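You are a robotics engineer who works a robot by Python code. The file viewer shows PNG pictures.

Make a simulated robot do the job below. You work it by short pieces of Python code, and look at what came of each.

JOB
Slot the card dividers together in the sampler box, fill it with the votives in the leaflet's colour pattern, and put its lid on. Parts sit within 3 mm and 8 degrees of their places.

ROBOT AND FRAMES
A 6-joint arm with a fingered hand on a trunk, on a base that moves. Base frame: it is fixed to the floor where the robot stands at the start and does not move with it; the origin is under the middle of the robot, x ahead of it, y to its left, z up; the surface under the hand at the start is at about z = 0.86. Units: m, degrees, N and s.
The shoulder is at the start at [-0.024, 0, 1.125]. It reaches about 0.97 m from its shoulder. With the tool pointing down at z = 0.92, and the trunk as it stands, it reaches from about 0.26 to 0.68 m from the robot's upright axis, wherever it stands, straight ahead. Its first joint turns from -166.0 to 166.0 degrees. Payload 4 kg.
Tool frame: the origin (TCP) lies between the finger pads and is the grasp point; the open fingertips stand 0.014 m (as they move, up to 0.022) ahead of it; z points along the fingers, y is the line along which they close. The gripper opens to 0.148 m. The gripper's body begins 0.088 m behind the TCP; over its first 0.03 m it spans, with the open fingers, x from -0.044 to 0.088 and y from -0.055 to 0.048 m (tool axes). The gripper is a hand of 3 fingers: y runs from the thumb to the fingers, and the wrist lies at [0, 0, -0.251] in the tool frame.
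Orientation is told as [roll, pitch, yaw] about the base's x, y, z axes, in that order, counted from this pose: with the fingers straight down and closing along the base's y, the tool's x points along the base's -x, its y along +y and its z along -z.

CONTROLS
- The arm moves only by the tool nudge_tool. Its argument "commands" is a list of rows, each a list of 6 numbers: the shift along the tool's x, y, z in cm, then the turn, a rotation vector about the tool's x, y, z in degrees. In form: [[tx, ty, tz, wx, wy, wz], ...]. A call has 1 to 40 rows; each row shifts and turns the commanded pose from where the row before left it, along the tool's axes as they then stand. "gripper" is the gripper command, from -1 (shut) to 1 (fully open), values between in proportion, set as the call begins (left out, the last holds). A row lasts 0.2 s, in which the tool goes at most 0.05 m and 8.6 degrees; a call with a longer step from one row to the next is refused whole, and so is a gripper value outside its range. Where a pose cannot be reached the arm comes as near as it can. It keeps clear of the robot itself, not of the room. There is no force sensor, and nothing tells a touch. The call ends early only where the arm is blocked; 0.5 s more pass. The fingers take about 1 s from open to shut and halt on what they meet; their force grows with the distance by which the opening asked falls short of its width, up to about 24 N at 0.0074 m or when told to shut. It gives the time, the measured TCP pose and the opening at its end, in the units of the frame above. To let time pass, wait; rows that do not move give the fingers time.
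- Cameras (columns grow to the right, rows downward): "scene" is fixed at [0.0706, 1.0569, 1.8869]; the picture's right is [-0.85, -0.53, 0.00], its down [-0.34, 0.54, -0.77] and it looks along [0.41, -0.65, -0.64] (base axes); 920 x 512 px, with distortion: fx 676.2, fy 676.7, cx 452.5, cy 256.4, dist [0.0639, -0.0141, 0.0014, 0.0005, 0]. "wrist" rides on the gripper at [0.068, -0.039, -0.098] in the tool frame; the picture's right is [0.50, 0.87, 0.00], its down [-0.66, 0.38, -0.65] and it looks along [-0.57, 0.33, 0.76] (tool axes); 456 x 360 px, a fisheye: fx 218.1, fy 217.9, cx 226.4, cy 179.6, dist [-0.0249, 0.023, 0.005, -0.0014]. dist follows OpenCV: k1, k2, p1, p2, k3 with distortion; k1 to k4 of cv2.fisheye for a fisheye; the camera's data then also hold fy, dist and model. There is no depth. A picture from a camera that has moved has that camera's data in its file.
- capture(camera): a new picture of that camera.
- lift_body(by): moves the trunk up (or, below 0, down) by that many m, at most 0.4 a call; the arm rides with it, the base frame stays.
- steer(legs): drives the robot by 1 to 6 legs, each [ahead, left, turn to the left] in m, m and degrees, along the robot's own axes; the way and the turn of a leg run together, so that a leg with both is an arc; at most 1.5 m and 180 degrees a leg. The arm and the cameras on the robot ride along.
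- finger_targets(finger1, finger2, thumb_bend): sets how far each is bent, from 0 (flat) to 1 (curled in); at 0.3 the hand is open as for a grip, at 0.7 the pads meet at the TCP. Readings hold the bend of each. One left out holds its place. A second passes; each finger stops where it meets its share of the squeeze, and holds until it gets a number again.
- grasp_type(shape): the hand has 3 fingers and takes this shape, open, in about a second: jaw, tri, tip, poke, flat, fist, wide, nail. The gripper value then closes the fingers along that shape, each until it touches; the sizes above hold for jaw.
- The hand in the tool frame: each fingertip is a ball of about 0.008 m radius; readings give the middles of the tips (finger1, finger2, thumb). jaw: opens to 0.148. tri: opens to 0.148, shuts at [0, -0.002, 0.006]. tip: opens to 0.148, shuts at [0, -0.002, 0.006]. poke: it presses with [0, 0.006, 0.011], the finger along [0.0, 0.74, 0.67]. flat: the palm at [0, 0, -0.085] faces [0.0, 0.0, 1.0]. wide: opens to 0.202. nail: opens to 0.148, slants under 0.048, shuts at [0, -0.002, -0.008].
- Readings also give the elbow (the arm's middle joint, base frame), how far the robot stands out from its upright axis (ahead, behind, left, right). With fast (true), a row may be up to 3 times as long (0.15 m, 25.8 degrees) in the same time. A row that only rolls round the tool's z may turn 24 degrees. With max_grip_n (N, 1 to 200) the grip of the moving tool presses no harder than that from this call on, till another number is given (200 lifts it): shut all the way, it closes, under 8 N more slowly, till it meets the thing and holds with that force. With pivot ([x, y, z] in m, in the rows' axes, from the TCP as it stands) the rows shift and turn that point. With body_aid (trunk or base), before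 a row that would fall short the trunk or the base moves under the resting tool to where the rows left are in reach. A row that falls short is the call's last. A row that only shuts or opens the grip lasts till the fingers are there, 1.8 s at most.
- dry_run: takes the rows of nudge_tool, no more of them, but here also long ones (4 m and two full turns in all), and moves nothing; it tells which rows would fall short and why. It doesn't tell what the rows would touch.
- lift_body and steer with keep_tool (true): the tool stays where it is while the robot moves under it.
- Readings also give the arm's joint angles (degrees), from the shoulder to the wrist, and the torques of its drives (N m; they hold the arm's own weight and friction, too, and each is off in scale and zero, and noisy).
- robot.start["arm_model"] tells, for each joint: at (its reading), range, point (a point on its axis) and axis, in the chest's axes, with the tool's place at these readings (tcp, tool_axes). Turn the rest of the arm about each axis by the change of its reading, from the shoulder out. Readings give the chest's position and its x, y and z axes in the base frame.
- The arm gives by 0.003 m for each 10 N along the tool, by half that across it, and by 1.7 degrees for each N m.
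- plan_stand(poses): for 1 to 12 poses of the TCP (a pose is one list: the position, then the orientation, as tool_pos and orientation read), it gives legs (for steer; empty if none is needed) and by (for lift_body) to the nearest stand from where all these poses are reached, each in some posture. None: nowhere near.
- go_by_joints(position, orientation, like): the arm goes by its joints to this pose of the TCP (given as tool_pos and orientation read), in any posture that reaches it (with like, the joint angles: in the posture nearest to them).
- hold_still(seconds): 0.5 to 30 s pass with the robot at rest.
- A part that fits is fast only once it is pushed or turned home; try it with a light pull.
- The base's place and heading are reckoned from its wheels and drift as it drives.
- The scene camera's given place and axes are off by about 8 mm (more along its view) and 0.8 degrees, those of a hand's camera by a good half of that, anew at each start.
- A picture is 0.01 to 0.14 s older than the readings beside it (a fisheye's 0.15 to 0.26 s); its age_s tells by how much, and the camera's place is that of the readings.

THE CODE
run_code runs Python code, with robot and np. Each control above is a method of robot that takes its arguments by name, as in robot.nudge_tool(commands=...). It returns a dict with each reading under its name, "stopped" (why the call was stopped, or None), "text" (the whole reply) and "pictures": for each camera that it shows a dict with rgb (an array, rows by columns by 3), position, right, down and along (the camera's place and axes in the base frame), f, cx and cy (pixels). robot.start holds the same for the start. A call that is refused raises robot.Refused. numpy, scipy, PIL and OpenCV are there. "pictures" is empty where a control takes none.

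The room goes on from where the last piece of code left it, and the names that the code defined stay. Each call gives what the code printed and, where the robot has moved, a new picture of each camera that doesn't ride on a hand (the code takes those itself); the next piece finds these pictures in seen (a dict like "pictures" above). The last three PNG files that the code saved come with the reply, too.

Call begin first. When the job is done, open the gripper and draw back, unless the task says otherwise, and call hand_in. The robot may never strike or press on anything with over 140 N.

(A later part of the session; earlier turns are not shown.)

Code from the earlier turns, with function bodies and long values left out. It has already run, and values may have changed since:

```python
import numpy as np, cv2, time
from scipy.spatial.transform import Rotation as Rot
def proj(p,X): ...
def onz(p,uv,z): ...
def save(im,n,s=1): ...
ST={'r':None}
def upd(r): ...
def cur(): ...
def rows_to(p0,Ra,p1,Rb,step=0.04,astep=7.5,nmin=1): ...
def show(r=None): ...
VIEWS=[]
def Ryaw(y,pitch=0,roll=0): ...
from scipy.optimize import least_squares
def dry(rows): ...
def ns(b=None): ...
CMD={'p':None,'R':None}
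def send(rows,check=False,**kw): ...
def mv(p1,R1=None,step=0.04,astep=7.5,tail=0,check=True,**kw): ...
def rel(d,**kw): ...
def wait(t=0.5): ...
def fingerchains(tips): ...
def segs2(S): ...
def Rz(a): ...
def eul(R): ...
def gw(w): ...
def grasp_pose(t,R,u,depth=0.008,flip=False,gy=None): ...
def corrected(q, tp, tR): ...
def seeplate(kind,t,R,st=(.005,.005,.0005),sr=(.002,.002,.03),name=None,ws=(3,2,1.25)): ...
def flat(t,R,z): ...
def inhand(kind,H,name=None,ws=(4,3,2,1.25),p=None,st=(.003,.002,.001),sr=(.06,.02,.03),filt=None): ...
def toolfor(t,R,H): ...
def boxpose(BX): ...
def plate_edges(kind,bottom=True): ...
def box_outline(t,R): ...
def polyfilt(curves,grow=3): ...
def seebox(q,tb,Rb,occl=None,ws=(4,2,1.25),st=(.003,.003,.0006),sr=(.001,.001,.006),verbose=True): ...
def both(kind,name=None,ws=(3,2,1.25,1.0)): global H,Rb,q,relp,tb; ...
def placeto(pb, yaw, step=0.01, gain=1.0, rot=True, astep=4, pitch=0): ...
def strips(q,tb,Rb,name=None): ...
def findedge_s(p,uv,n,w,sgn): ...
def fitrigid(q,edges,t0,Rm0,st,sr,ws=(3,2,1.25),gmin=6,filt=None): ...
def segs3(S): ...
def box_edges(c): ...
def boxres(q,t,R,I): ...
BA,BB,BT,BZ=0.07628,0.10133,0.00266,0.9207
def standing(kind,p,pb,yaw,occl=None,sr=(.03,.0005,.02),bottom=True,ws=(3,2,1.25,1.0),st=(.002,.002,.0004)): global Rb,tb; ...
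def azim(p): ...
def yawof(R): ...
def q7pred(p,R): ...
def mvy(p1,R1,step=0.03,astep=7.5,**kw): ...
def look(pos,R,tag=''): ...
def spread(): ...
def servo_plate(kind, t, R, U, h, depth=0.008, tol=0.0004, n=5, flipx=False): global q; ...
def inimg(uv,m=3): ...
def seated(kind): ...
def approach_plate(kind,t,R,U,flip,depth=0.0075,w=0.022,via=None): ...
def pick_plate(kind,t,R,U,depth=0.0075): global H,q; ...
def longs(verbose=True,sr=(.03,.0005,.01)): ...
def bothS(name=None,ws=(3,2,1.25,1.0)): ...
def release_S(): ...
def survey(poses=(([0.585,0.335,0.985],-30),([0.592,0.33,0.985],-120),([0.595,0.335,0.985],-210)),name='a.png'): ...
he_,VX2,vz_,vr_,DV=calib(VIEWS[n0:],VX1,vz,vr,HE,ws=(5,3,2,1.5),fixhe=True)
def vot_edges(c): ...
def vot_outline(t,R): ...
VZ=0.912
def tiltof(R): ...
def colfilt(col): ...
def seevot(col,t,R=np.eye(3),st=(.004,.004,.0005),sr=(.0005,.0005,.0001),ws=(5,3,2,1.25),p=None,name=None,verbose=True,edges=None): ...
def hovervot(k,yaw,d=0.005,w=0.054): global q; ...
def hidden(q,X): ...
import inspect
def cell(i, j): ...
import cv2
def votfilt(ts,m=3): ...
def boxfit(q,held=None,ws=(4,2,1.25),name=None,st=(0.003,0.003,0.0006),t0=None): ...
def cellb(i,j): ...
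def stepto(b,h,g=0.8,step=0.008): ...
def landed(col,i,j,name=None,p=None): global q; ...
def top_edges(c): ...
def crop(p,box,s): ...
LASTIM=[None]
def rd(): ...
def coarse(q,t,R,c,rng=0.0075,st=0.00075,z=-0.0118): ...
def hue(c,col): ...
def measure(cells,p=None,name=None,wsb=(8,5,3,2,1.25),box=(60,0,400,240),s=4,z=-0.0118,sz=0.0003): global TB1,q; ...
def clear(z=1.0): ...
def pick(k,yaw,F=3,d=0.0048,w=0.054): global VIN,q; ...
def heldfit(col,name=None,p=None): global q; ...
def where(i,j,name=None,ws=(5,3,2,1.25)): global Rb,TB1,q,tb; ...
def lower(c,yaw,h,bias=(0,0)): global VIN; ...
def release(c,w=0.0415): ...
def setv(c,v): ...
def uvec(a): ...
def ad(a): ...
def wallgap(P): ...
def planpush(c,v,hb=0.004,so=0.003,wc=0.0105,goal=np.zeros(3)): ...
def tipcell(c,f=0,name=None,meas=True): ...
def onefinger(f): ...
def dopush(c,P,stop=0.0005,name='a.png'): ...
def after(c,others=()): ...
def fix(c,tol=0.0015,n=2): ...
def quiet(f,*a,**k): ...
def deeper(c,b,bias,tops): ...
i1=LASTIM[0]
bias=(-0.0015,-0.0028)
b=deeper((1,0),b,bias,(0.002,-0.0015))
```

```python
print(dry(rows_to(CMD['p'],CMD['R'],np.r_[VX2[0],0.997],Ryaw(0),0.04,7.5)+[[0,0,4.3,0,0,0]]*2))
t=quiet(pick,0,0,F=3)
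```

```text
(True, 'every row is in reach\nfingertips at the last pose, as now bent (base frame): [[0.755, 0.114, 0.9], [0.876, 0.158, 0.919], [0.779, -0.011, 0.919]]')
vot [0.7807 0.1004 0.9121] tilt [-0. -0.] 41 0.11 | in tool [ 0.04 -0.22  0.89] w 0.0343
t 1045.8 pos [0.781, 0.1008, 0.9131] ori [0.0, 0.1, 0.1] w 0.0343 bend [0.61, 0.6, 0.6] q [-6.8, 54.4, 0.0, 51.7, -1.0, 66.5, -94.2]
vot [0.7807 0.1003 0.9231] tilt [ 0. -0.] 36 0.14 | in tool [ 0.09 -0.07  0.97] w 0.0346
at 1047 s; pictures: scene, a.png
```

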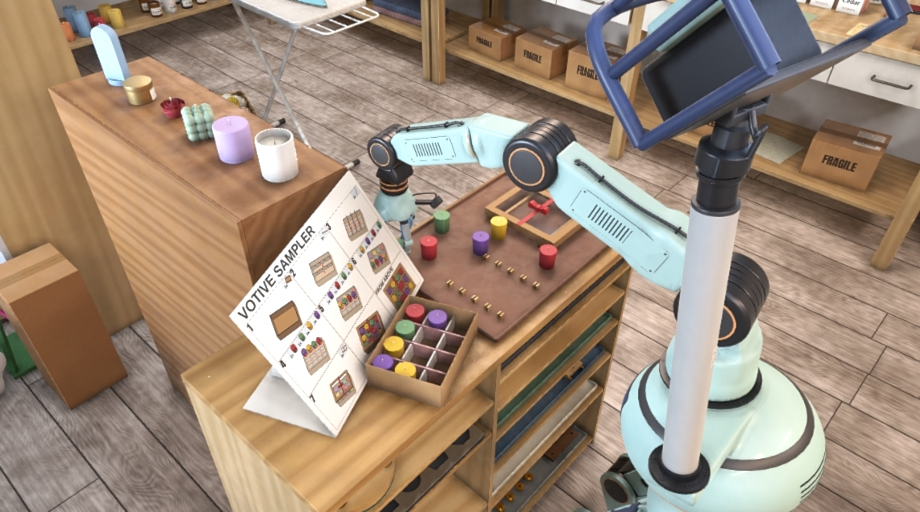

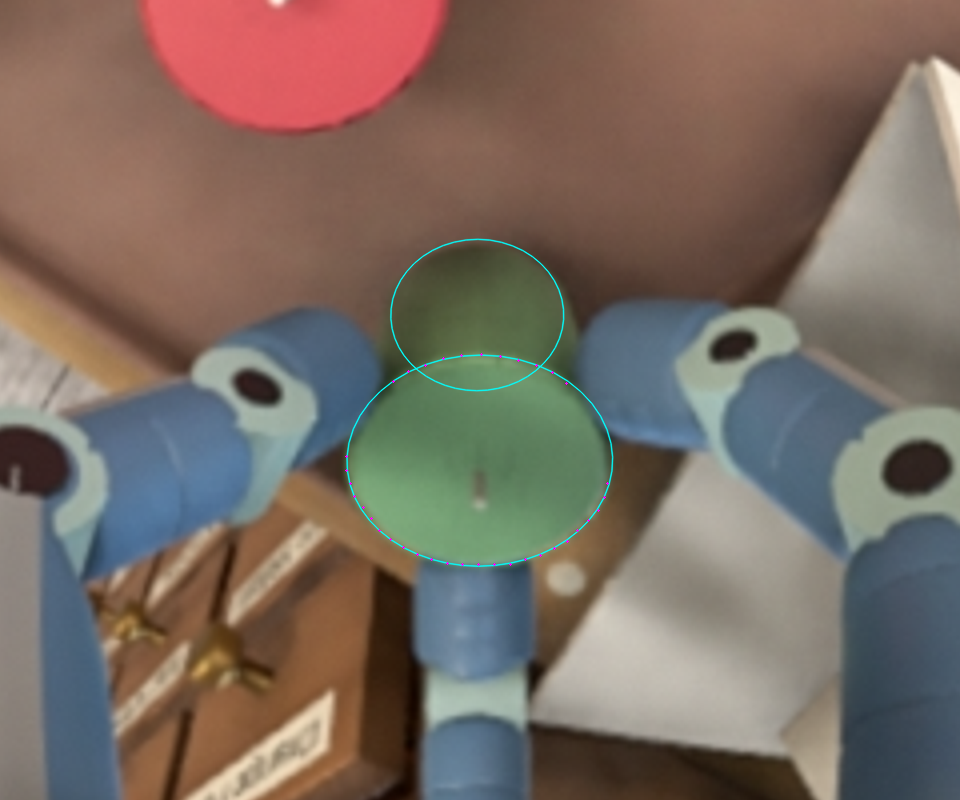

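```python
sc=seen['scene']; s0=robot.start['pictures']['scene']
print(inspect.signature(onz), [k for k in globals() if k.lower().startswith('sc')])
save(np.vstack([crop(s0,(140,140,560,460),3),crop(sc,(140,140,560,460),3)])[::1],'a.png'); save(crop(s0,(140,140,560,460),4),'b.png'); save(crop(sc,(140,140,560,460),4),'a.png')
save(VIEWS[-1]['rgb'],'c.png',3)
```

```text
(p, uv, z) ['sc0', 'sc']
at 1047 s; pictures: b.png, a.png, c.png
```

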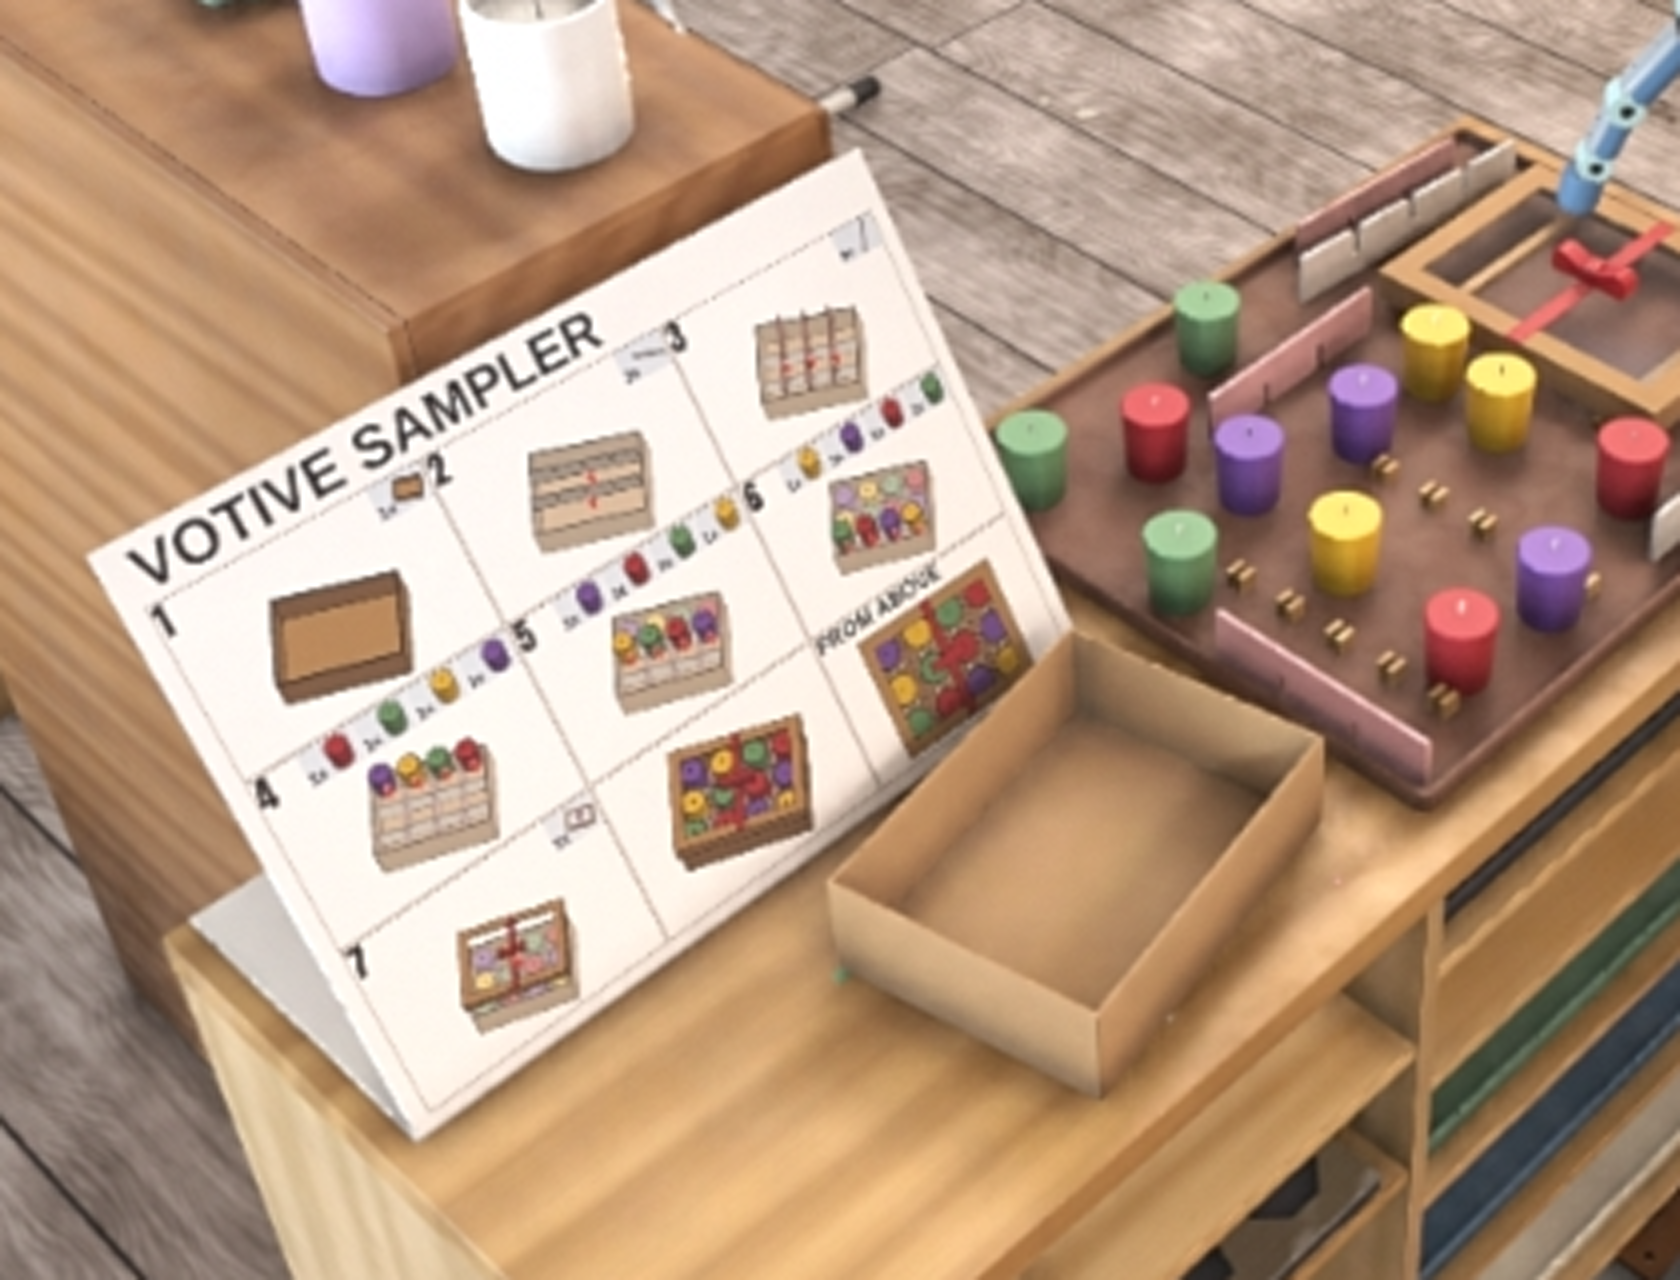

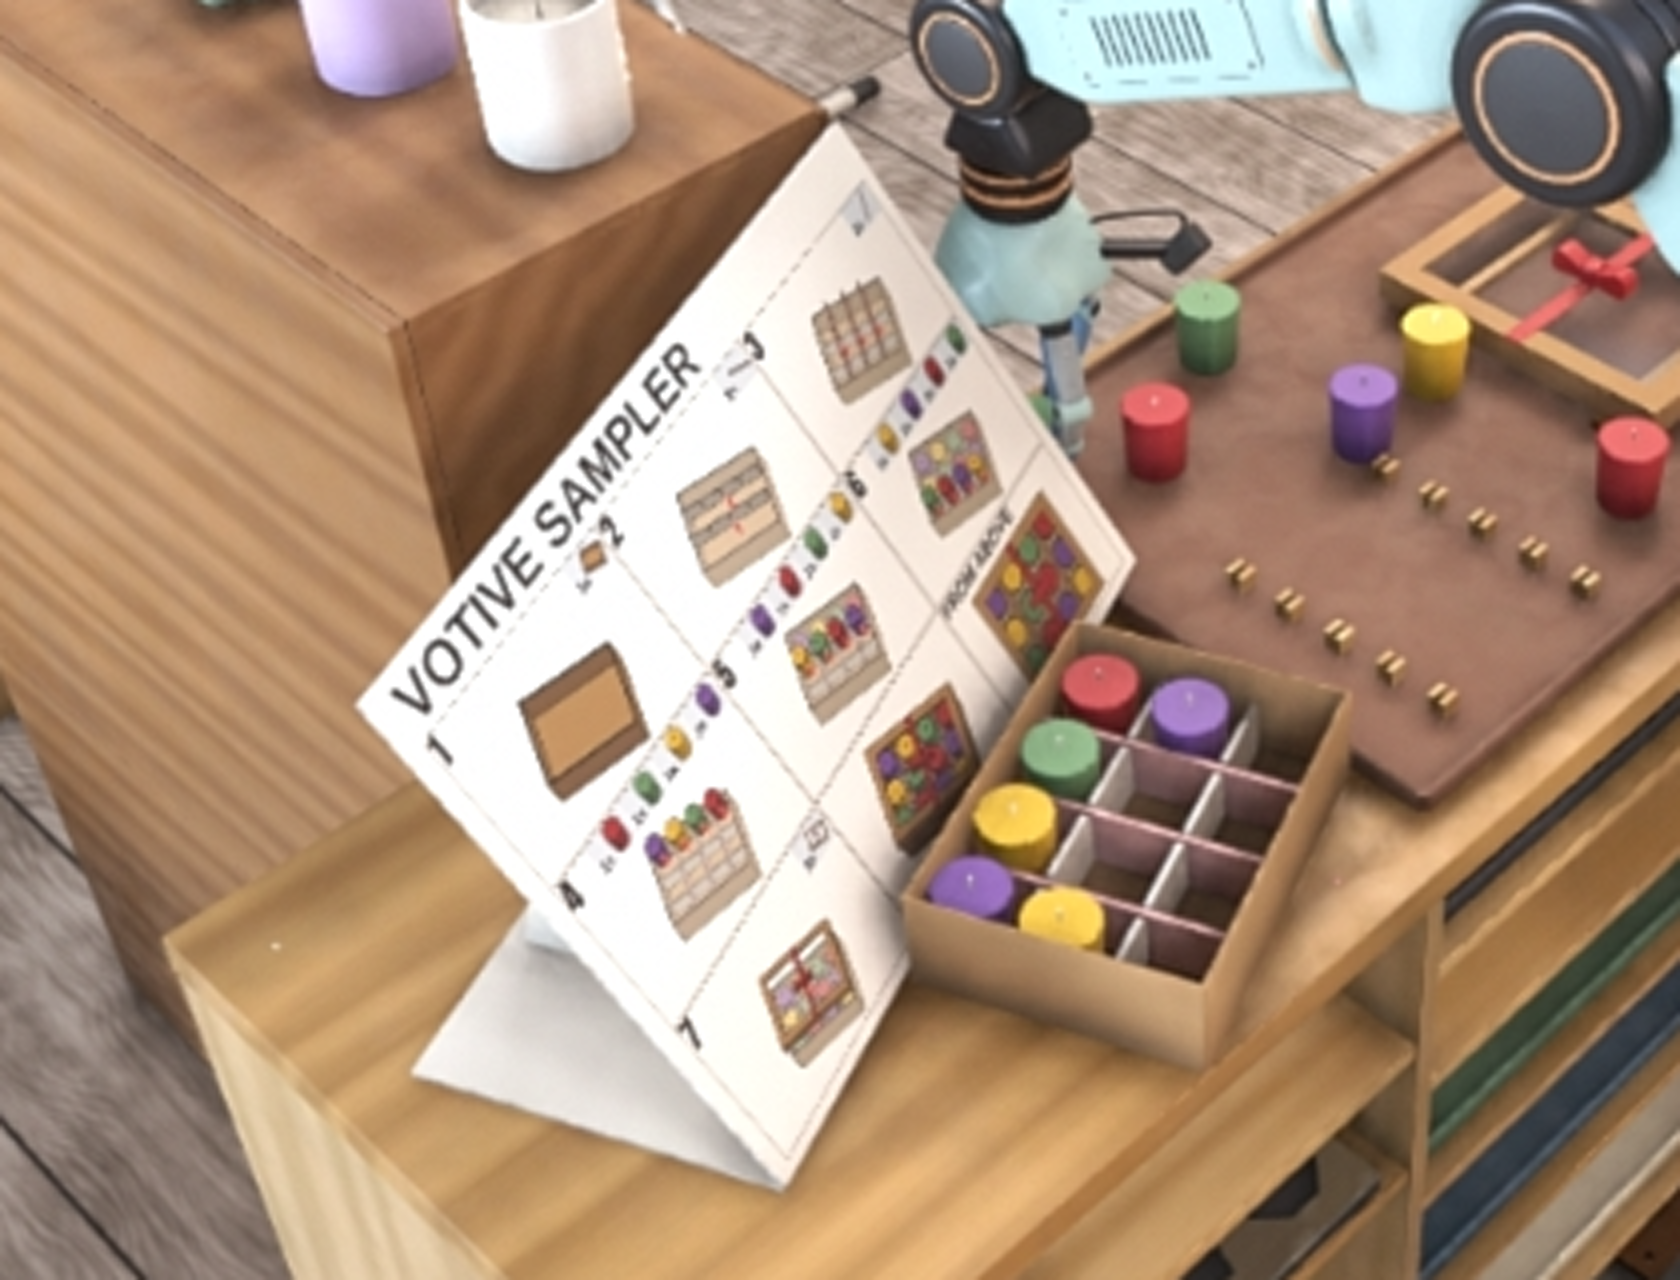

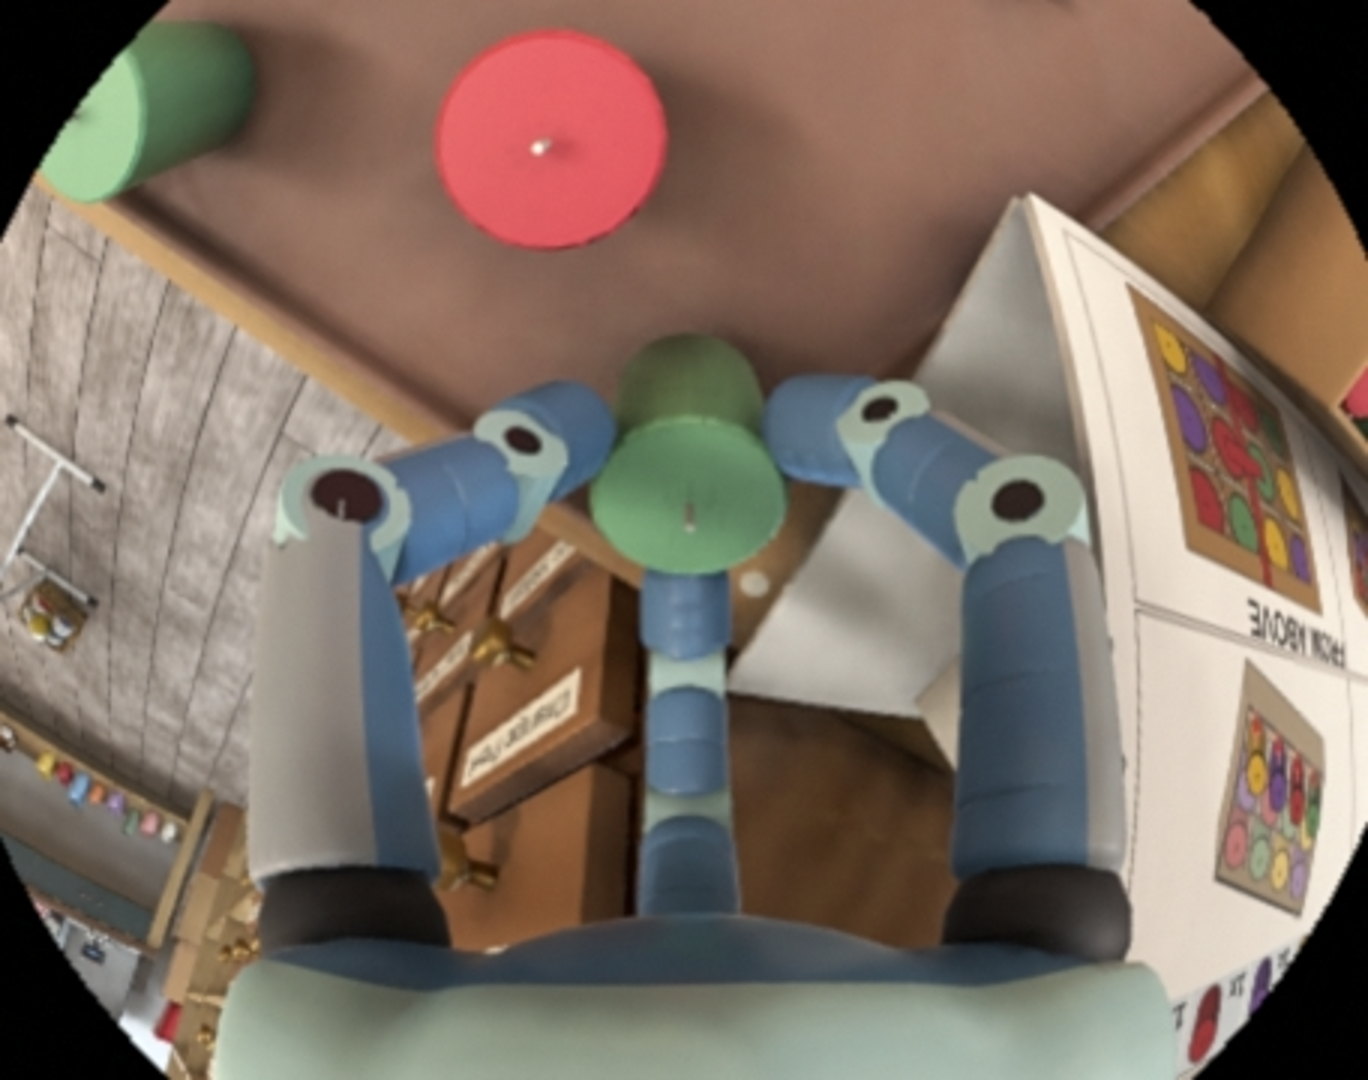

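```python
def px(a): return np.array(a,float)/4+140-0.375
def P3(p,a,z): return np.array(onz(p,px(a),z)).ravel()
print('box before'); B0=np.array([P3(s0,a,BZ) for a in [(830,878),(1075,632),(1322,740),(1098,1015)]]); print(B0,B0.mean(0))
print('box after'); B1=np.array([P3(sc,a,BZ) for a in [(903,897),(1077,622),(1350,692),(1203,988)]]); print(B1,B1.mean(0))
for B in (B0,B1): d=(B[0]-B[3]+B[1]-B[2]); print(np.degrees(np.arctan2(d[1],d[0])),np.linalg.norm(B[0]-B[1]),np.linalg.norm(B[0]-B[3]))
print('before BL',P3(s0,(415,1137),0.859),'backL',P3(s0,(190,918),0.861))
print('after BL',P3(sc,(782,1188),0.859),'backL',P3(sc,(413,1073),0.861),'BR',P3(sc,(1135,560),0.872))
for z in (1.10,1.12,1.14):
    print(z,'before',P3(s0,(87,555),z),P3(s0,(860,148),z),'after',P3(sc,(357,705),z),P3(sc,(837,122),z+0.012))
print('table corner',P3(s0,(163,940),0.859),P3(s0,(495,1275),0.859),P3(s0,(1000,1225),0.859),P3(s0,(1670,650),0.859))
print('votive R3',P3(s0,(1155,403),0.912),VX2[3],'G0',P3(s0,(1033,430),0.912),VX2[0], ns())
```

```text
box before
[[0.698  0.4274 0.9207]
 [0.6968 0.2267 0.9207]
 [0.547  0.2262 0.9207]
 [0.5442 0.4278 0.9207]] [0.6215 0.327  0.9207]
box after
[[0.6614 0.4186 0.9207]
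 [0.7003 0.2199 0.9207]
 [0.5524 0.1893 0.9207]
 [0.5124 0.3899 0.9207]] [0.6066 0.3044 0.9207]
0.014709784482514768 0.20065015419718268 0.15379190817324162
11.286840822833025 0.20253548523874515 0.1517324848982091
before BL [0.7999 0.6082 0.859 ] backL [0.9874 0.5727 0.861 ]
after BL [0.6399 0.5425 0.859 ] backL [0.8256 0.5838 0.861 ] BR [0.7337 0.118  0.872 ]
1.1 before [0.974  0.5665 1.1   ] [0.8932 0.1314 1.1   ] after [0.8059 0.5718 1.1   ] [0.9067 0.1321 1.112 ]
1.12 before [0.951  0.5789 1.12  ] [0.8723 0.155  1.12  ] after [0.7872 0.5841 1.12  ] [0.8851 0.1559 1.132 ]
1.14 before [0.9281 0.5914 1.14  ] [0.8514 0.1785 1.14  ] after [0.7685 0.5965 1.14  ] [0.8635 0.1798 1.152 ]
table corner [0.9893 0.5881 0.859 ] [0.7173 0.6421 0.859 ] [0.5452 0.5068 0.859 ] [0.4505 0.0119 0.859 ]
votive R3 [0.7745 0.0342 0.912 ] [0.7324 0.0452] G0 [0.8202 0.0923 0.912 ] [0.7791 0.1011] (np.float64(0.09642221550207607), np.float64(0.16945576519455216), -11.1)
at 1047 s; pictures: none, as the robot has not moved
```

```python
obs={0:(1033,430),1:(1207,298),2:(1180,532),3:(1155,403),6:(1250,437),7:(1364,385),8:(1555,550),9:(1346,515),10:(1501,374),11:(1436,325),5:(1633,440)}
Xw=[np.r_[VX2[k],VZ] for k in obs]; U=[px(a) for a in obs.values()]
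b0=np.array([0.5925,0.3335,BZ]); R0=Rz(-0.5)
for s,a in zip([(1,1),(1,-1),(-1,-1),(-1,1)],[(830,878),(1075,632),(1322,740),(1098,1015)]): Xw.append(b0+R0@np.array([s[0]*0.0763,s[1]*0.1013,0])); U.append(px(a))
Xw.append(b0+R0@np.array([-0.0763,0.1013,-0.0617])); U.append(px((1098,1093)))
Xw=np.array(Xw); U=np.array(U)
def scam(p,x):
    q=dict(p); R=np.array([p['right'],p['down'],p['along']]).T@Rot.from_rotvec(x[3:]).as_matrix(); q['position']=np.array(p['position'])+x[:3]; q['right'],q['down'],q['along']=R.T; return q
r=least_squares(lambda x:np.r_[(proj(scam(s0,x),Xw)-U).ravel()/0.6,x[:3]/0.012,x[3:]/0.02],np.zeros(6),x_scale=0.01); SX=r.x; print(SX,np.abs(r.fun[:-6]).max()*0.6,np.std(r.fun[:-6])*0.6)
S0=scam(s0,SX)
# leaflet model: frame at bottom-left front corner; x to the back, y to the left
def leafpts(m,W,Dp,Hx,Hz):
    R=Rz(m[2])@Rot.from_euler('x',m[3] if len(m)>3 else 0,degrees=True).as_matrix()
    return np.array([[0,0,0],[0,-W,0],[Hx,0,Hz],[Hx,-W,Hz],[Dp,0,0.002],[Dp,-W,0.002]])@R.T+[m[0],m[1],0.859]
def f(x):
    A=proj(S0,leafpts(x[:3],*x[7:]))[[0,2,3,4]]-px([(415,1137),(87,555),(860,148),(190,918)])
    B=proj(S0,leafpts(x[3:7],*x[7:]))[[0,1,2,3,4]]-px([(782,1188),(1135,560),(357,705),(837,122),(413,1073)])
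    return np.r_[A.ravel(),B.ravel()]
r=least_squares(f,[0.77,0.61,-11,0.615,0.547,12,-1,0.435,0.19,0.17,0.26]); print(r.x.round(4),np.abs(r.fun).max())
LF0,LF,LDIM=r.x[:3],r.x[3:7],r.x[7:]
print(leafpts(LF0,*LDIM).round(3)); print(leafpts(LF,*LDIM).round(3))
B1=np.array([P3(S0,a,BZ) for a in [(903,897),(1077,622),(1350,692),(1203,988)]]); print(B1.round(4),B1.mean(0))
print('table',[P3(S0,a,0.859).round(3) for a in [(163,940),(495,1275),(1000,1225),(1670,650)]])
print('tray',[P3(S0,a,0.871).round(3) for a in [(1425,795),(1040,555),(1000,405),(1440,140)]])
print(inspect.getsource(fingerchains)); print(np.round(fingerchains(np.array(ST['r']['fingertips'])),3)); print(ST['r']['elbow'],ST['r']['trunk travel left (down, up)'])
```

```text
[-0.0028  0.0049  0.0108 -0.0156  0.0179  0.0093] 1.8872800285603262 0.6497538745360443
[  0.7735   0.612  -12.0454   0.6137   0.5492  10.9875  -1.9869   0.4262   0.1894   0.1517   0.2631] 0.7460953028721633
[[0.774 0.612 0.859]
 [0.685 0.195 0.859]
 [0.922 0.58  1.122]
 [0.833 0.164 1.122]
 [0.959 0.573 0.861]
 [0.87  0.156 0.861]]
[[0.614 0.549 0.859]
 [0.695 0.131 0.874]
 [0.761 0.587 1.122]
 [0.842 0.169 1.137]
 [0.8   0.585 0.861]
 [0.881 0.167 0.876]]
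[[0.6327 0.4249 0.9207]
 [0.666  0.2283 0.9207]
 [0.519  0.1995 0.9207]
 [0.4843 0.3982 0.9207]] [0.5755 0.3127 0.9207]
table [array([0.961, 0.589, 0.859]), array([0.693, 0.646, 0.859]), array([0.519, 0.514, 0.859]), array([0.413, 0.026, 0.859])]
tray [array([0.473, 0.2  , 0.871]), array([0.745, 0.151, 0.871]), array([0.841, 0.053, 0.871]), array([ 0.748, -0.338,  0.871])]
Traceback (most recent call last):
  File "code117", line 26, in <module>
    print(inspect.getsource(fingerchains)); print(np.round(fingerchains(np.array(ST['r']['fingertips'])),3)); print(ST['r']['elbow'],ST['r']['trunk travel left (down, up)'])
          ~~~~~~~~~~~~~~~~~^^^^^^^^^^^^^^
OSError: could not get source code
at 1047 s; pictures: none, as the robot has not moved
```

```python
print(np.round(fingerchains(np.array(ST['r']['fingertips'])),3)); print(ST['r']['elbow'],ST['r']['trunk travel left (down, up)'])
def handsph(tips):
    F=np.vstack([np.linspace(c[i],c[i+1],5) for c in fingerchains(np.array(tips)) for i in range(3)])
    S=[np.c_[F,np.full(len(F),0.012)]]
    S.append(np.array([[0,0,-0.115,0.052],[0,0,-0.15,0.048],[0,0,-0.19,0.042],[0,0,-0.225,0.048],[0,0,-0.255,0.052],[0.068,-0.039,-0.11,0.025],[0.05,-0.029,-0.13,0.02],[0.06,-0.035,-0.135,0.02]]))
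    return np.vstack(S)
def leafdist(X,m=None):
    m=LF if m is None else m; W,Dp,Hx,Hz=LDIM
    R=Rz(m[2])@Rot.from_euler('x',m[3] if len(m)>3 else 0,degrees=True).as_matrix(); L=(X-[m[0],m[1],0.859])@R
    dy=np.maximum(np.maximum(L[:,1],-W-L[:,1]),0); P=L[:,[0,2]]
    def seg(a,b):
        a=np.array(a);b=np.array(b); t=np.clip((P-a)@(b-a)/((b-a)@(b-a)),0,1); return np.linalg.norm(P-a-t[:,None]*(b-a),axis=1)
    return np.hypot(np.minimum(seg((0,0),(Hx,Hz)),seg((0,0),(Dp,0))),dy)
def leafclear(rows,tips=None):
    S=handsph(ST['r']['fingertips'] if tips is None else tips); p,R=CMD['p'].copy(),CMD['R'].copy(); out=[]
    for row in [[0]*6]+list(rows):
        for h in (0.5,1):
            pp=p+R@np.array(row[:3])/100*h; RR=R@Rot.from_rotvec(np.radians(row[3:])*h).as_matrix()
            out.append((leafdist(S[:,:3]@RR.T+pp)-S[:,3]).min())
        p,R=pp,RR
    return np.array(out)
_send=send; LMIN=[0.015]
def send(rows,check=False,**kw):
    if LMIN[0] is not None and np.abs(np.array(rows)).max()>0:
        d=leafclear(rows)
        if d.min()<min(LMIN[0],d[0]-0.002): raise RuntimeError('leaflet clearance %.3f (start %.3f)'%(d.min(),d[0]))
    return _send(rows,check,**kw)
print('now',leafclear([]))
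rel([0.008,-0.035,0.012],step=0.008); print(leafclear([]))
rel([0,-0.015,0.065],step=0.015); print(leafclear([]))
mv([0.593,0.04,1.0],step=0.025); mv([0.593,0.0735,0.96],step=0.015); heldfit('G','a.png'); save(VIEWS[-1]['rgb'],'b.png',3)
```

```text
[[[ 0.022  0.013  0.005]
  [ 0.03   0.017 -0.012]
  [ 0.048  0.028 -0.039]
  [ 0.033  0.019 -0.092]]

 [[-0.023  0.013  0.006]
  [-0.031  0.018 -0.011]
  [-0.048  0.028 -0.039]
  [-0.033  0.019 -0.092]]

 [[-0.    -0.026  0.006]
  [-0.    -0.036 -0.011]
  [-0.    -0.055 -0.039]
  [-0.    -0.038 -0.092]]]
[0.45, 0.1244, 1.2721] [-0.275, 0.042]
now [0.002 0.002]
[0.0383 0.0383]
[0.066 0.066]
vot [0.5074 0.0724 0.972 ] tilt [-0.  0.] 4 0.08 | in tool [ 0.46 -0.09  1.35] w 0.0344
at 1054 s; pictures: scene, a.png, b.png
```

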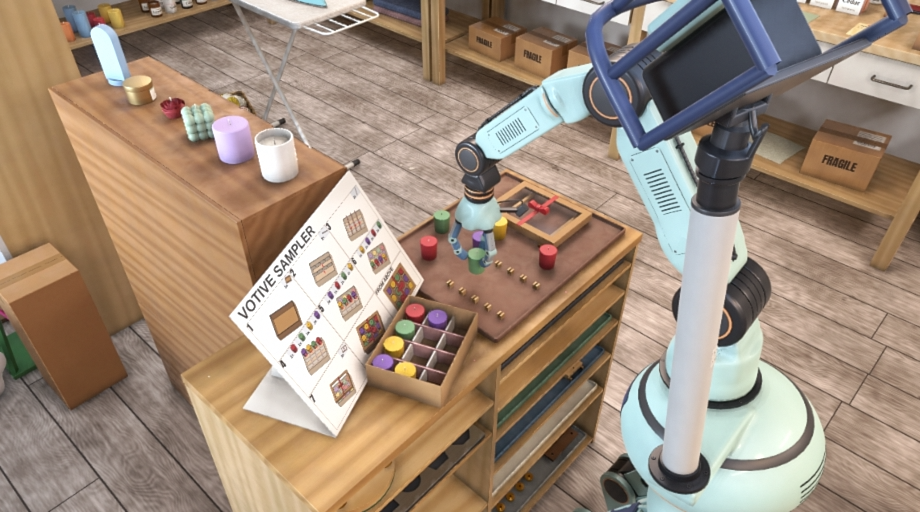

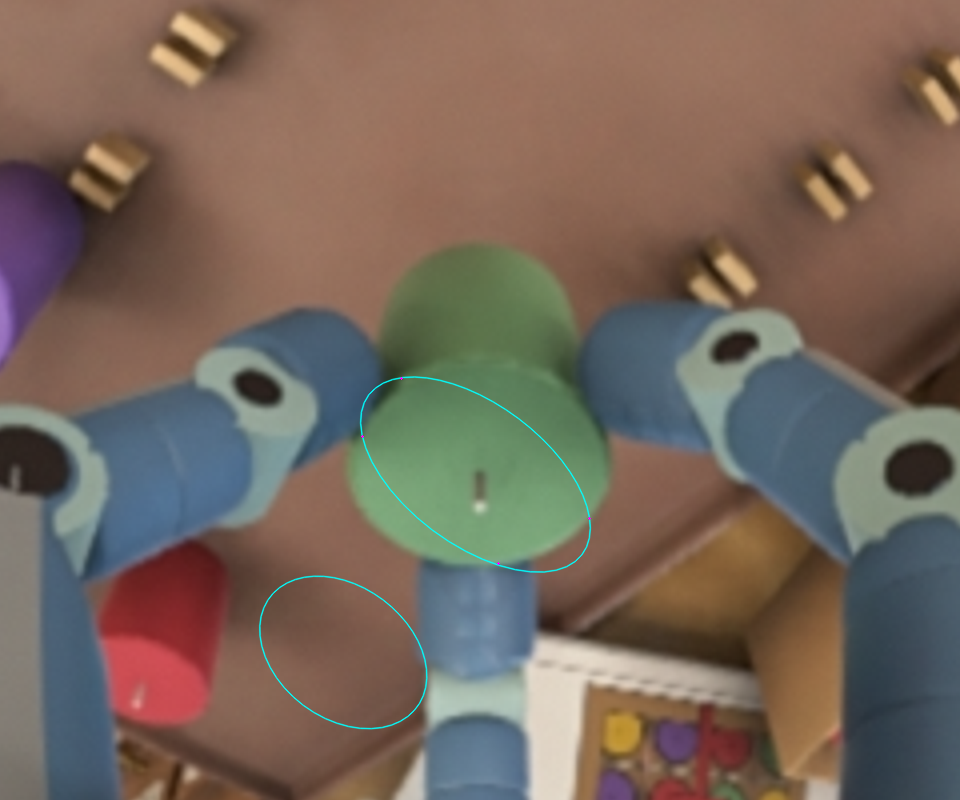

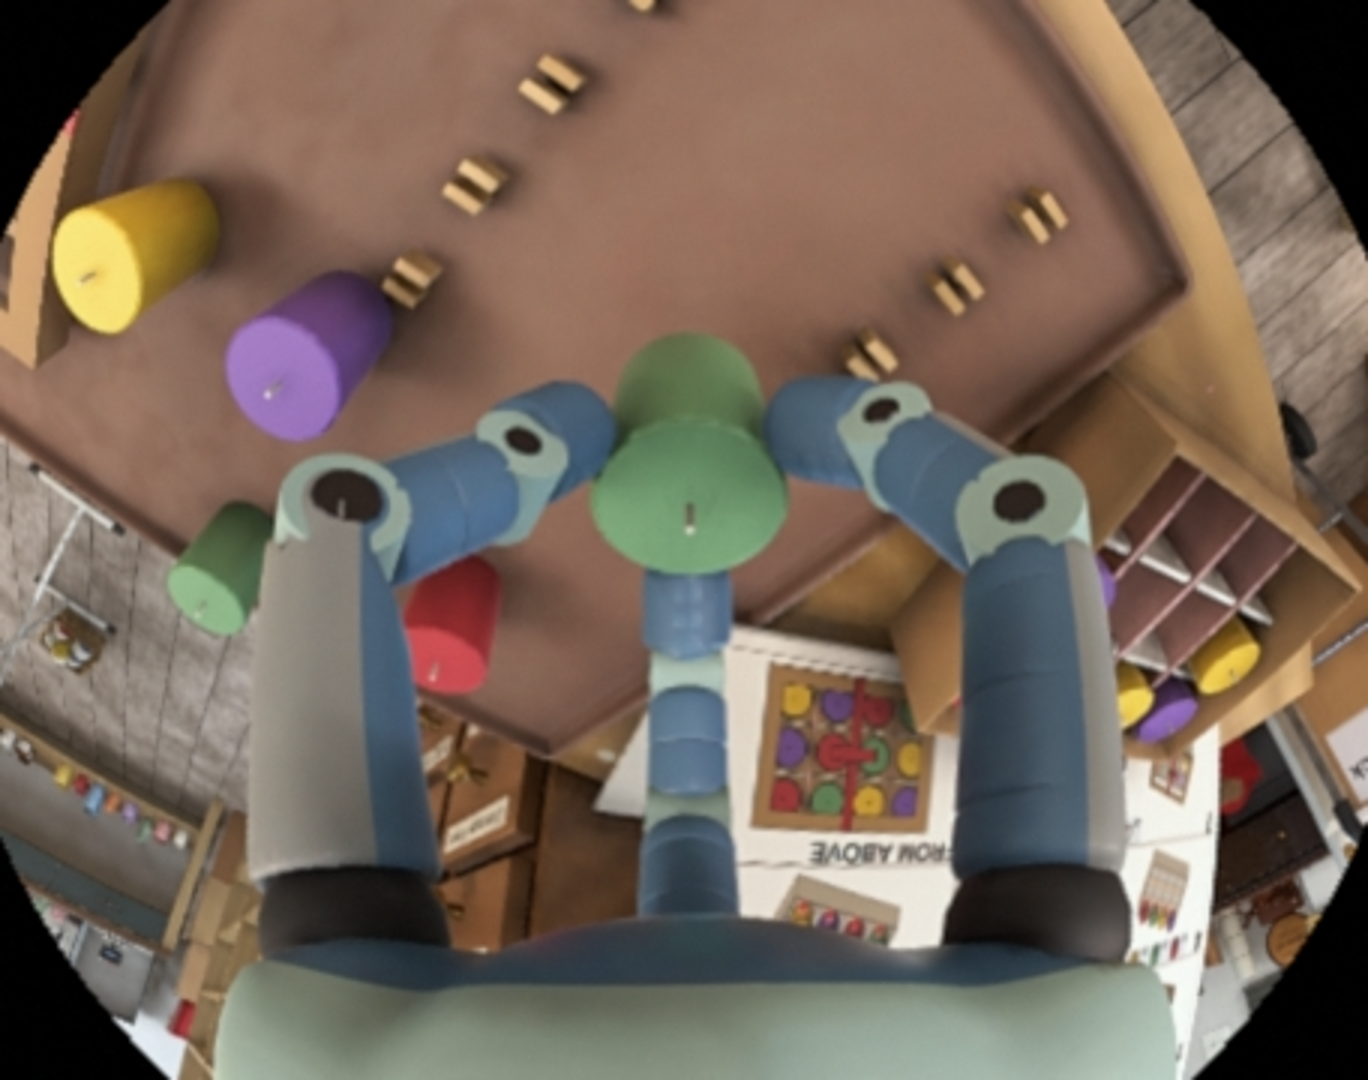

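```python
import types
def names(c):
    s=set(c.co_names)
    for k in c.co_consts:
        if hasattr(k,'co_names'): s|=names(k)
    return s
G=globals(); use={}
for n,fn in list(G.items()):
    if isinstance(fn,types.FunctionType) and fn.__globals__ is G:
        for m in names(fn.__code__):
            if m in G and not isinstance(G[m],(types.FunctionType,types.ModuleType,type)) or m in ('px','f','crop','hue','cell','where','pick','fix','ad','clear','after','rd','lower','release','coarse','measure','P3','names'): use.setdefault(m,[]).append(n)
for m,v in use.items(): print(m,v[:8])
```

```text
R0 ['ori2R', 'R2ori']
T ['R2ori', 'camR', 'ray', 'rows_to', 'corr', 'err', 'fuse', 'hidden']
ST ['upd', 'cur', 'show', 'snap', 'ns', 'inhand', 'azim', 'mvy']
CMD ['snap', 'resync', 'mv', 'rel', 'corrected', 'placeto', 'mvy', 'servo_plate']
VIEWS ['snap', 'lower', 'deeper']
robot ['snap', 'settle', 'goto', 'dry', 'nud', 'wait', 'spread', 'approach_plate']
HE ['corr']
where ['findedge', 'findedge_s', 'lower', 'deeper']
VC ['calib', 'votc', 'locv', 'hovervot', 'pick']
x ['calib', 'fitlines', 'votc', 'locv', 'fitrigid']
LMIN ['send']
vz ['votc', 'locv']
vr ['votc', 'locv']
OFFp ['fuse']
OFFR ['fuse']
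HID ['hidden']
PITCH ['plate_edges', 'plate_outline']
PH ['plate_edges', 'plate_outline', 'bothS']
TH ['plate_edges', 'plate_outline']
HL ['plate_edges', 'plate_outline']
GY ['grasp_pose', 'servo_plate']
BT ['box_edges', 'box_outline', 'boxres']
BA ['box_edges', 'box_outline', 'strips', 'boxres']
BB ['box_edges', 'box_outline', 'strips', 'boxres']
BZ ['seebox', 'boxfit']
Rb ['both', 'placeto', 'standing', 'seated', 'longs', 'bothS', 'survey', 'cell']
relp ['both', 'seated', 'bothS']
H ['both', 'placeto', 'pick_plate', 'longs', 'bothS']
q ['both', 'placeto', 'servo_plate', 'seated', 'pick_plate', 'longs', 'bothS', 'hovervot']
tb ['both', 'placeto', 'standing', 'seated', 'longs', 'bothS', 'survey', 'cell']
S0 ['f']
px ['f', 'P3']
LD ['longs', 'survey']
SD ['survey']
VRB ['vot_edges', 'vot_outline']
VR ['vot_edges', 'vot_outline', 'top_edges', 'coarse', 'planpush', 'dopush']
VH ['vot_edges', 'vot_outline']
VZ ['hovervot', 'pick']
VX2 ['hovervot']
PLACED ['boxfit', 'setv']
TB1 ['where', 'landed', 'measure', 'tipcell']
VIN ['where', 'pick', 'heldfit', 'lower']
LASTIM ['measure', 'dopush']
PAT ['measure', 'coarse', 'lower', 'deeper']
coarse ['measure']
measure ['tipcell', 'release', 'after']
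TZ ['tipcell', 'dopush', 'after']
hue ['coarse']
clear ['pick', 'lower', 'dopush']
cell ['lower', 'setv']
OFF ['setv', 'planpush', 'fix']
ad ['planpush']
FD ['planpush']
LN ['planpush']
LP ['planpush']
FN ['onefinger']
LF ['leafdist']
LDIM ['leafdist']
RES ['_send']
names ['names']
at 1054 s; pictures: none, as the robot has not moved
```

```python
R0=np.diag([-1.,1,-1]); print(Ryaw(0),CMD['R'].round(3),cur())
heldfit('G')
rel([0,0,0.919-ST['r']['tool_pos'][2]],step=0.01); wait(); show()
z=np.mean([ST['r']['tool_pos'][2],CMD['p'][2]-0.0025])
rel([0,0,0.9127-z],step=0.002,check=False); wait(); show(); print(ST['r']['joint torques'])
send([[0]*6]*4,gripper=gw(0.054)); rel([0,0,0.02],step=0.006,check=False)
q,t,R,I=seevot('G',[0.593,0.0735,VZ],name='a.png'); VX2[0]=t[:2]
rel([0,0,0.08],step=0.02); show()
```

```text
[[-1.  0.  0.]
 [ 0.  1.  0.]
 [ 0.  0. -1.]] [[-1.  0. -0.]
 [ 0.  1.  0.]
 [-0.  0. -1.]] (array([0.5924, 0.072 , 0.9569]), array([[-1.    , -0.0035,  0.    ],
       [-0.0035,  1.    ,  0.    ],
       [ 0.    ,  0.    , -1.    ]]))
vot [0.5925 0.0726 0.9544] tilt [0. 0.] 33 0.09 | in tool [-0.31  0.16  1.4 ] w 0.0344
t 1056.1 pos [0.5926, 0.0734, 0.9175] ori [0.0, 0.0, 0.2] w 0.0344 bend [0.6, 0.6, 0.6] q [-1.8, 27.5, 0.0, 105.3, -0.4, 39.7, -99.3]
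t 1057.7 pos [0.5908, 0.0723, 0.9128] ori [0.0, 0.0, 0.2] w 0.0357 bend [0.61, 0.6, 0.6] q [-1.9, 28.0, 0.0, 105.4, -0.5, 39.1, -99.2]
[-0.28, -16.88, -1.2, -4.93, -0.1, -0.08, 0.13]
vot [0.5921 0.0731 0.9123] tilt [-0. -0.] 58 0.21 | in tool [ 0.29  0.23 19.37] w 0.0546
t 1062.5 pos [0.5915, 0.0725, 1.0121] ori [0.0, 0.0, 0.2] w 0.0546 bend [0.55, 0.55, 0.55] q [-2.0, 18.5, 0.0, 101.9, -0.4, 52.1, -99.2]
at 1063 s; pictures: scene, a.png
```

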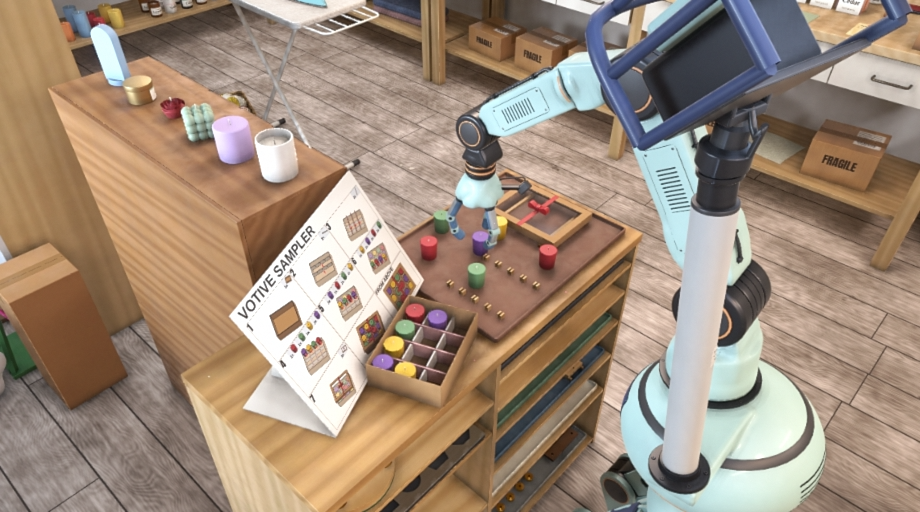

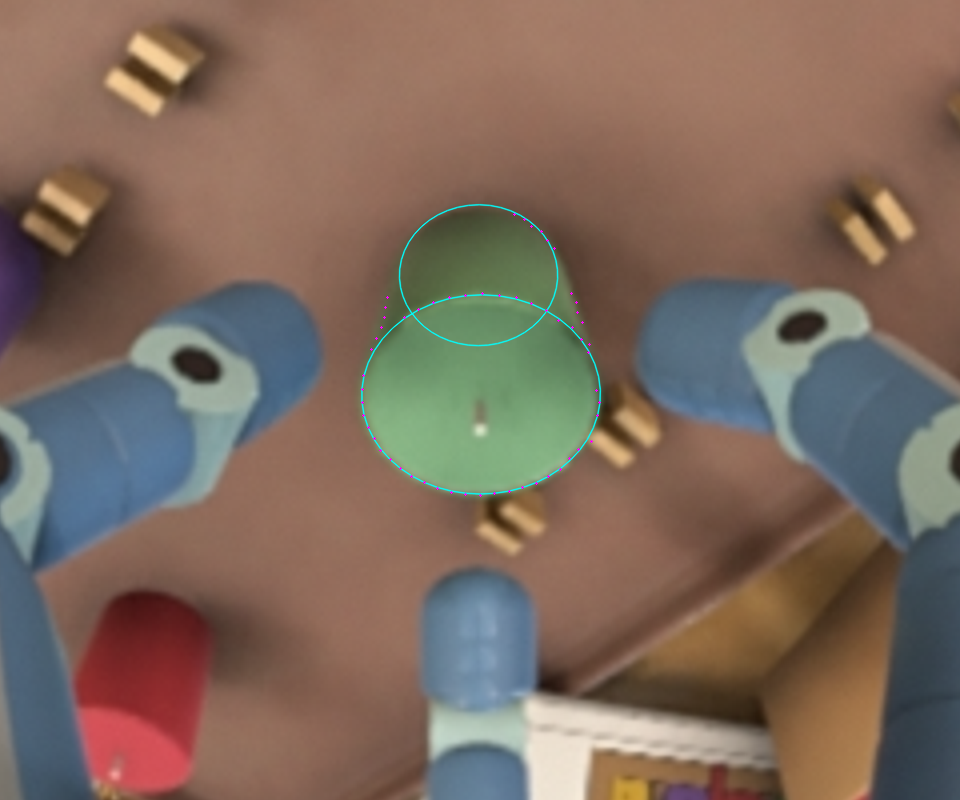

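```python
from scipy.optimize import minimize
from scipy.ndimage import map_coordinates, gaussian_filter
def leaffit(m0,name='a.png',fixroll=None):
    pic=robot.capture(camera='scene')['pictures']['scene']; Wt=pic['rgb'].min(2).astype(float); a=np.linspace(0.04,0.96,40)[:,None]
    def score(m,im,o):
        if fixroll is not None: m=np.r_[m[:3],fixroll]
        P=leafpts(m,*LDIM); s=0; cen=proj(S0,P[:4].mean(0)[None])[0]
        for i,j in ((0,1),(1,3),(3,2),(2,0)):
            uv=proj(S0,P[i]*(1-a)+P[j]*a); t=uv[-1]-uv[0]; n=np.array([-t[1],t[0]])/np.linalg.norm(t); n*=np.sign((cen-uv[0])@n)
            s+=np.clip(map_coordinates(im,(uv+o*n).T[::-1],order=1)-map_coordinates(im,(uv-o*n).T[::-1],order=1),-20,90).mean()
        return -s
    m=np.array(m0,float)
    for sg,st in ((4,0.012),(2,0.005),(0.8,0.002)):
        im=gaussian_filter(Wt,sg); sim=np.vstack([m,m+np.diag([st,st,st*150,st*100])])
        m=minimize(score,m,args=(im,max(sg,1.2)),method='Nelder-Mead',options=dict(initial_simplex=sim,xatol=1e-4,fatol=1e-3)).x
    if fixroll is not None: m[3]=fixroll
    im=crop(pic,(140,140,560,460),3).copy()
    for mm,col in ((LF0,(0,255,0)),(m,(255,0,255))):
        uv=(proj(S0,leafpts(mm,*LDIM))-140+0.5)*3-0.5
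        for i,j in ((0,1),(1,3),(3,2),(2,0),(0,4)): cv2.line(im,tuple(np.round(uv[i]).astype(int).tolist()),tuple(np.round(uv[j]).astype(int).tolist()),col,1,cv2.LINE_AA)
    save(im,name); P=leafpts(m,*LDIM); P0=leafpts(LF0,*LDIM); c=P[[0,1,4,5]].mean(0)-P0[[0,1,4,5]].mean(0)
    print('leaflet',m.round(4),'BR',P[1].round(3),'centre off',(c*1000).round(0),'turn',round(m[2]-LF0[2],1)); return m
LF=leaffit(LF)
def facepose(m,sl,h,gap=0.0,tilt=10):
    # tool pose putting the flat finger2 tip on the face, sl from the left edge, h above the table
    W,Dp,Hx,Hz=LDIM; Rm=Rz(m[2]); nrm=np.array([-Hz,0,Hx])/np.hypot(Hx,Hz)
    tip=np.array([m[0],m[1],0.859])+Rm@(np.array([Hx*h/Hz,-sl,h])+nrm*0.009-[gap,0,0])
    R=Rm@Rot.from_euler('y',-tilt,degrees=True).as_matrix()@Ryaw(-30)
    return tip-R@np.array([-0.0975,0.0563,-0.0145]),R
for m in (LF,np.r_[LF0,0]):
    pp,RR=facepose(m,0.045,0.10); print(pp,RR[:,2],dry(rows_to(CMD['p'],CMD['R'],pp,RR,0.04,7.5)))
send([[0]*6],max_grip_n=24); upd(robot.finger_targets(finger1=0.6,finger2=0.0,thumb_bend=0.5)); wait(1.0); print(ST['r']['fingertips'])
```

```text
leaflet [ 0.614   0.5485 10.9189 -2.3736] BR [0.695 0.13  0.877] centre off [-74. -27.   9.] turn 23.0
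[0.5651 0.4932 0.9297] [ 0.1705  0.0329 -0.9848] (True, 'every row is in reach\nfingertips at the last pose, as now bent (base frame): [[0.541, 0.518, 0.916], [0.597, 0.499, 0.925], [0.553, 0.459, 0.916]]')
[0.7069 0.5802 0.9297] [ 0.1698 -0.0362 -0.9848] (True, 'every row is in reach\nfingertips at the last pose, as now bent (base frame): [[0.694, 0.612, 0.916], [0.738, 0.572, 0.925], [0.682, 0.554, 0.916]]')
[[0.0236, 0.0133, 0.0057], [-0.0941, 0.0537, -0.0113], [0.0004, -0.0448, 0.0055]]
at 1065 s; pictures: scene, a.png
```

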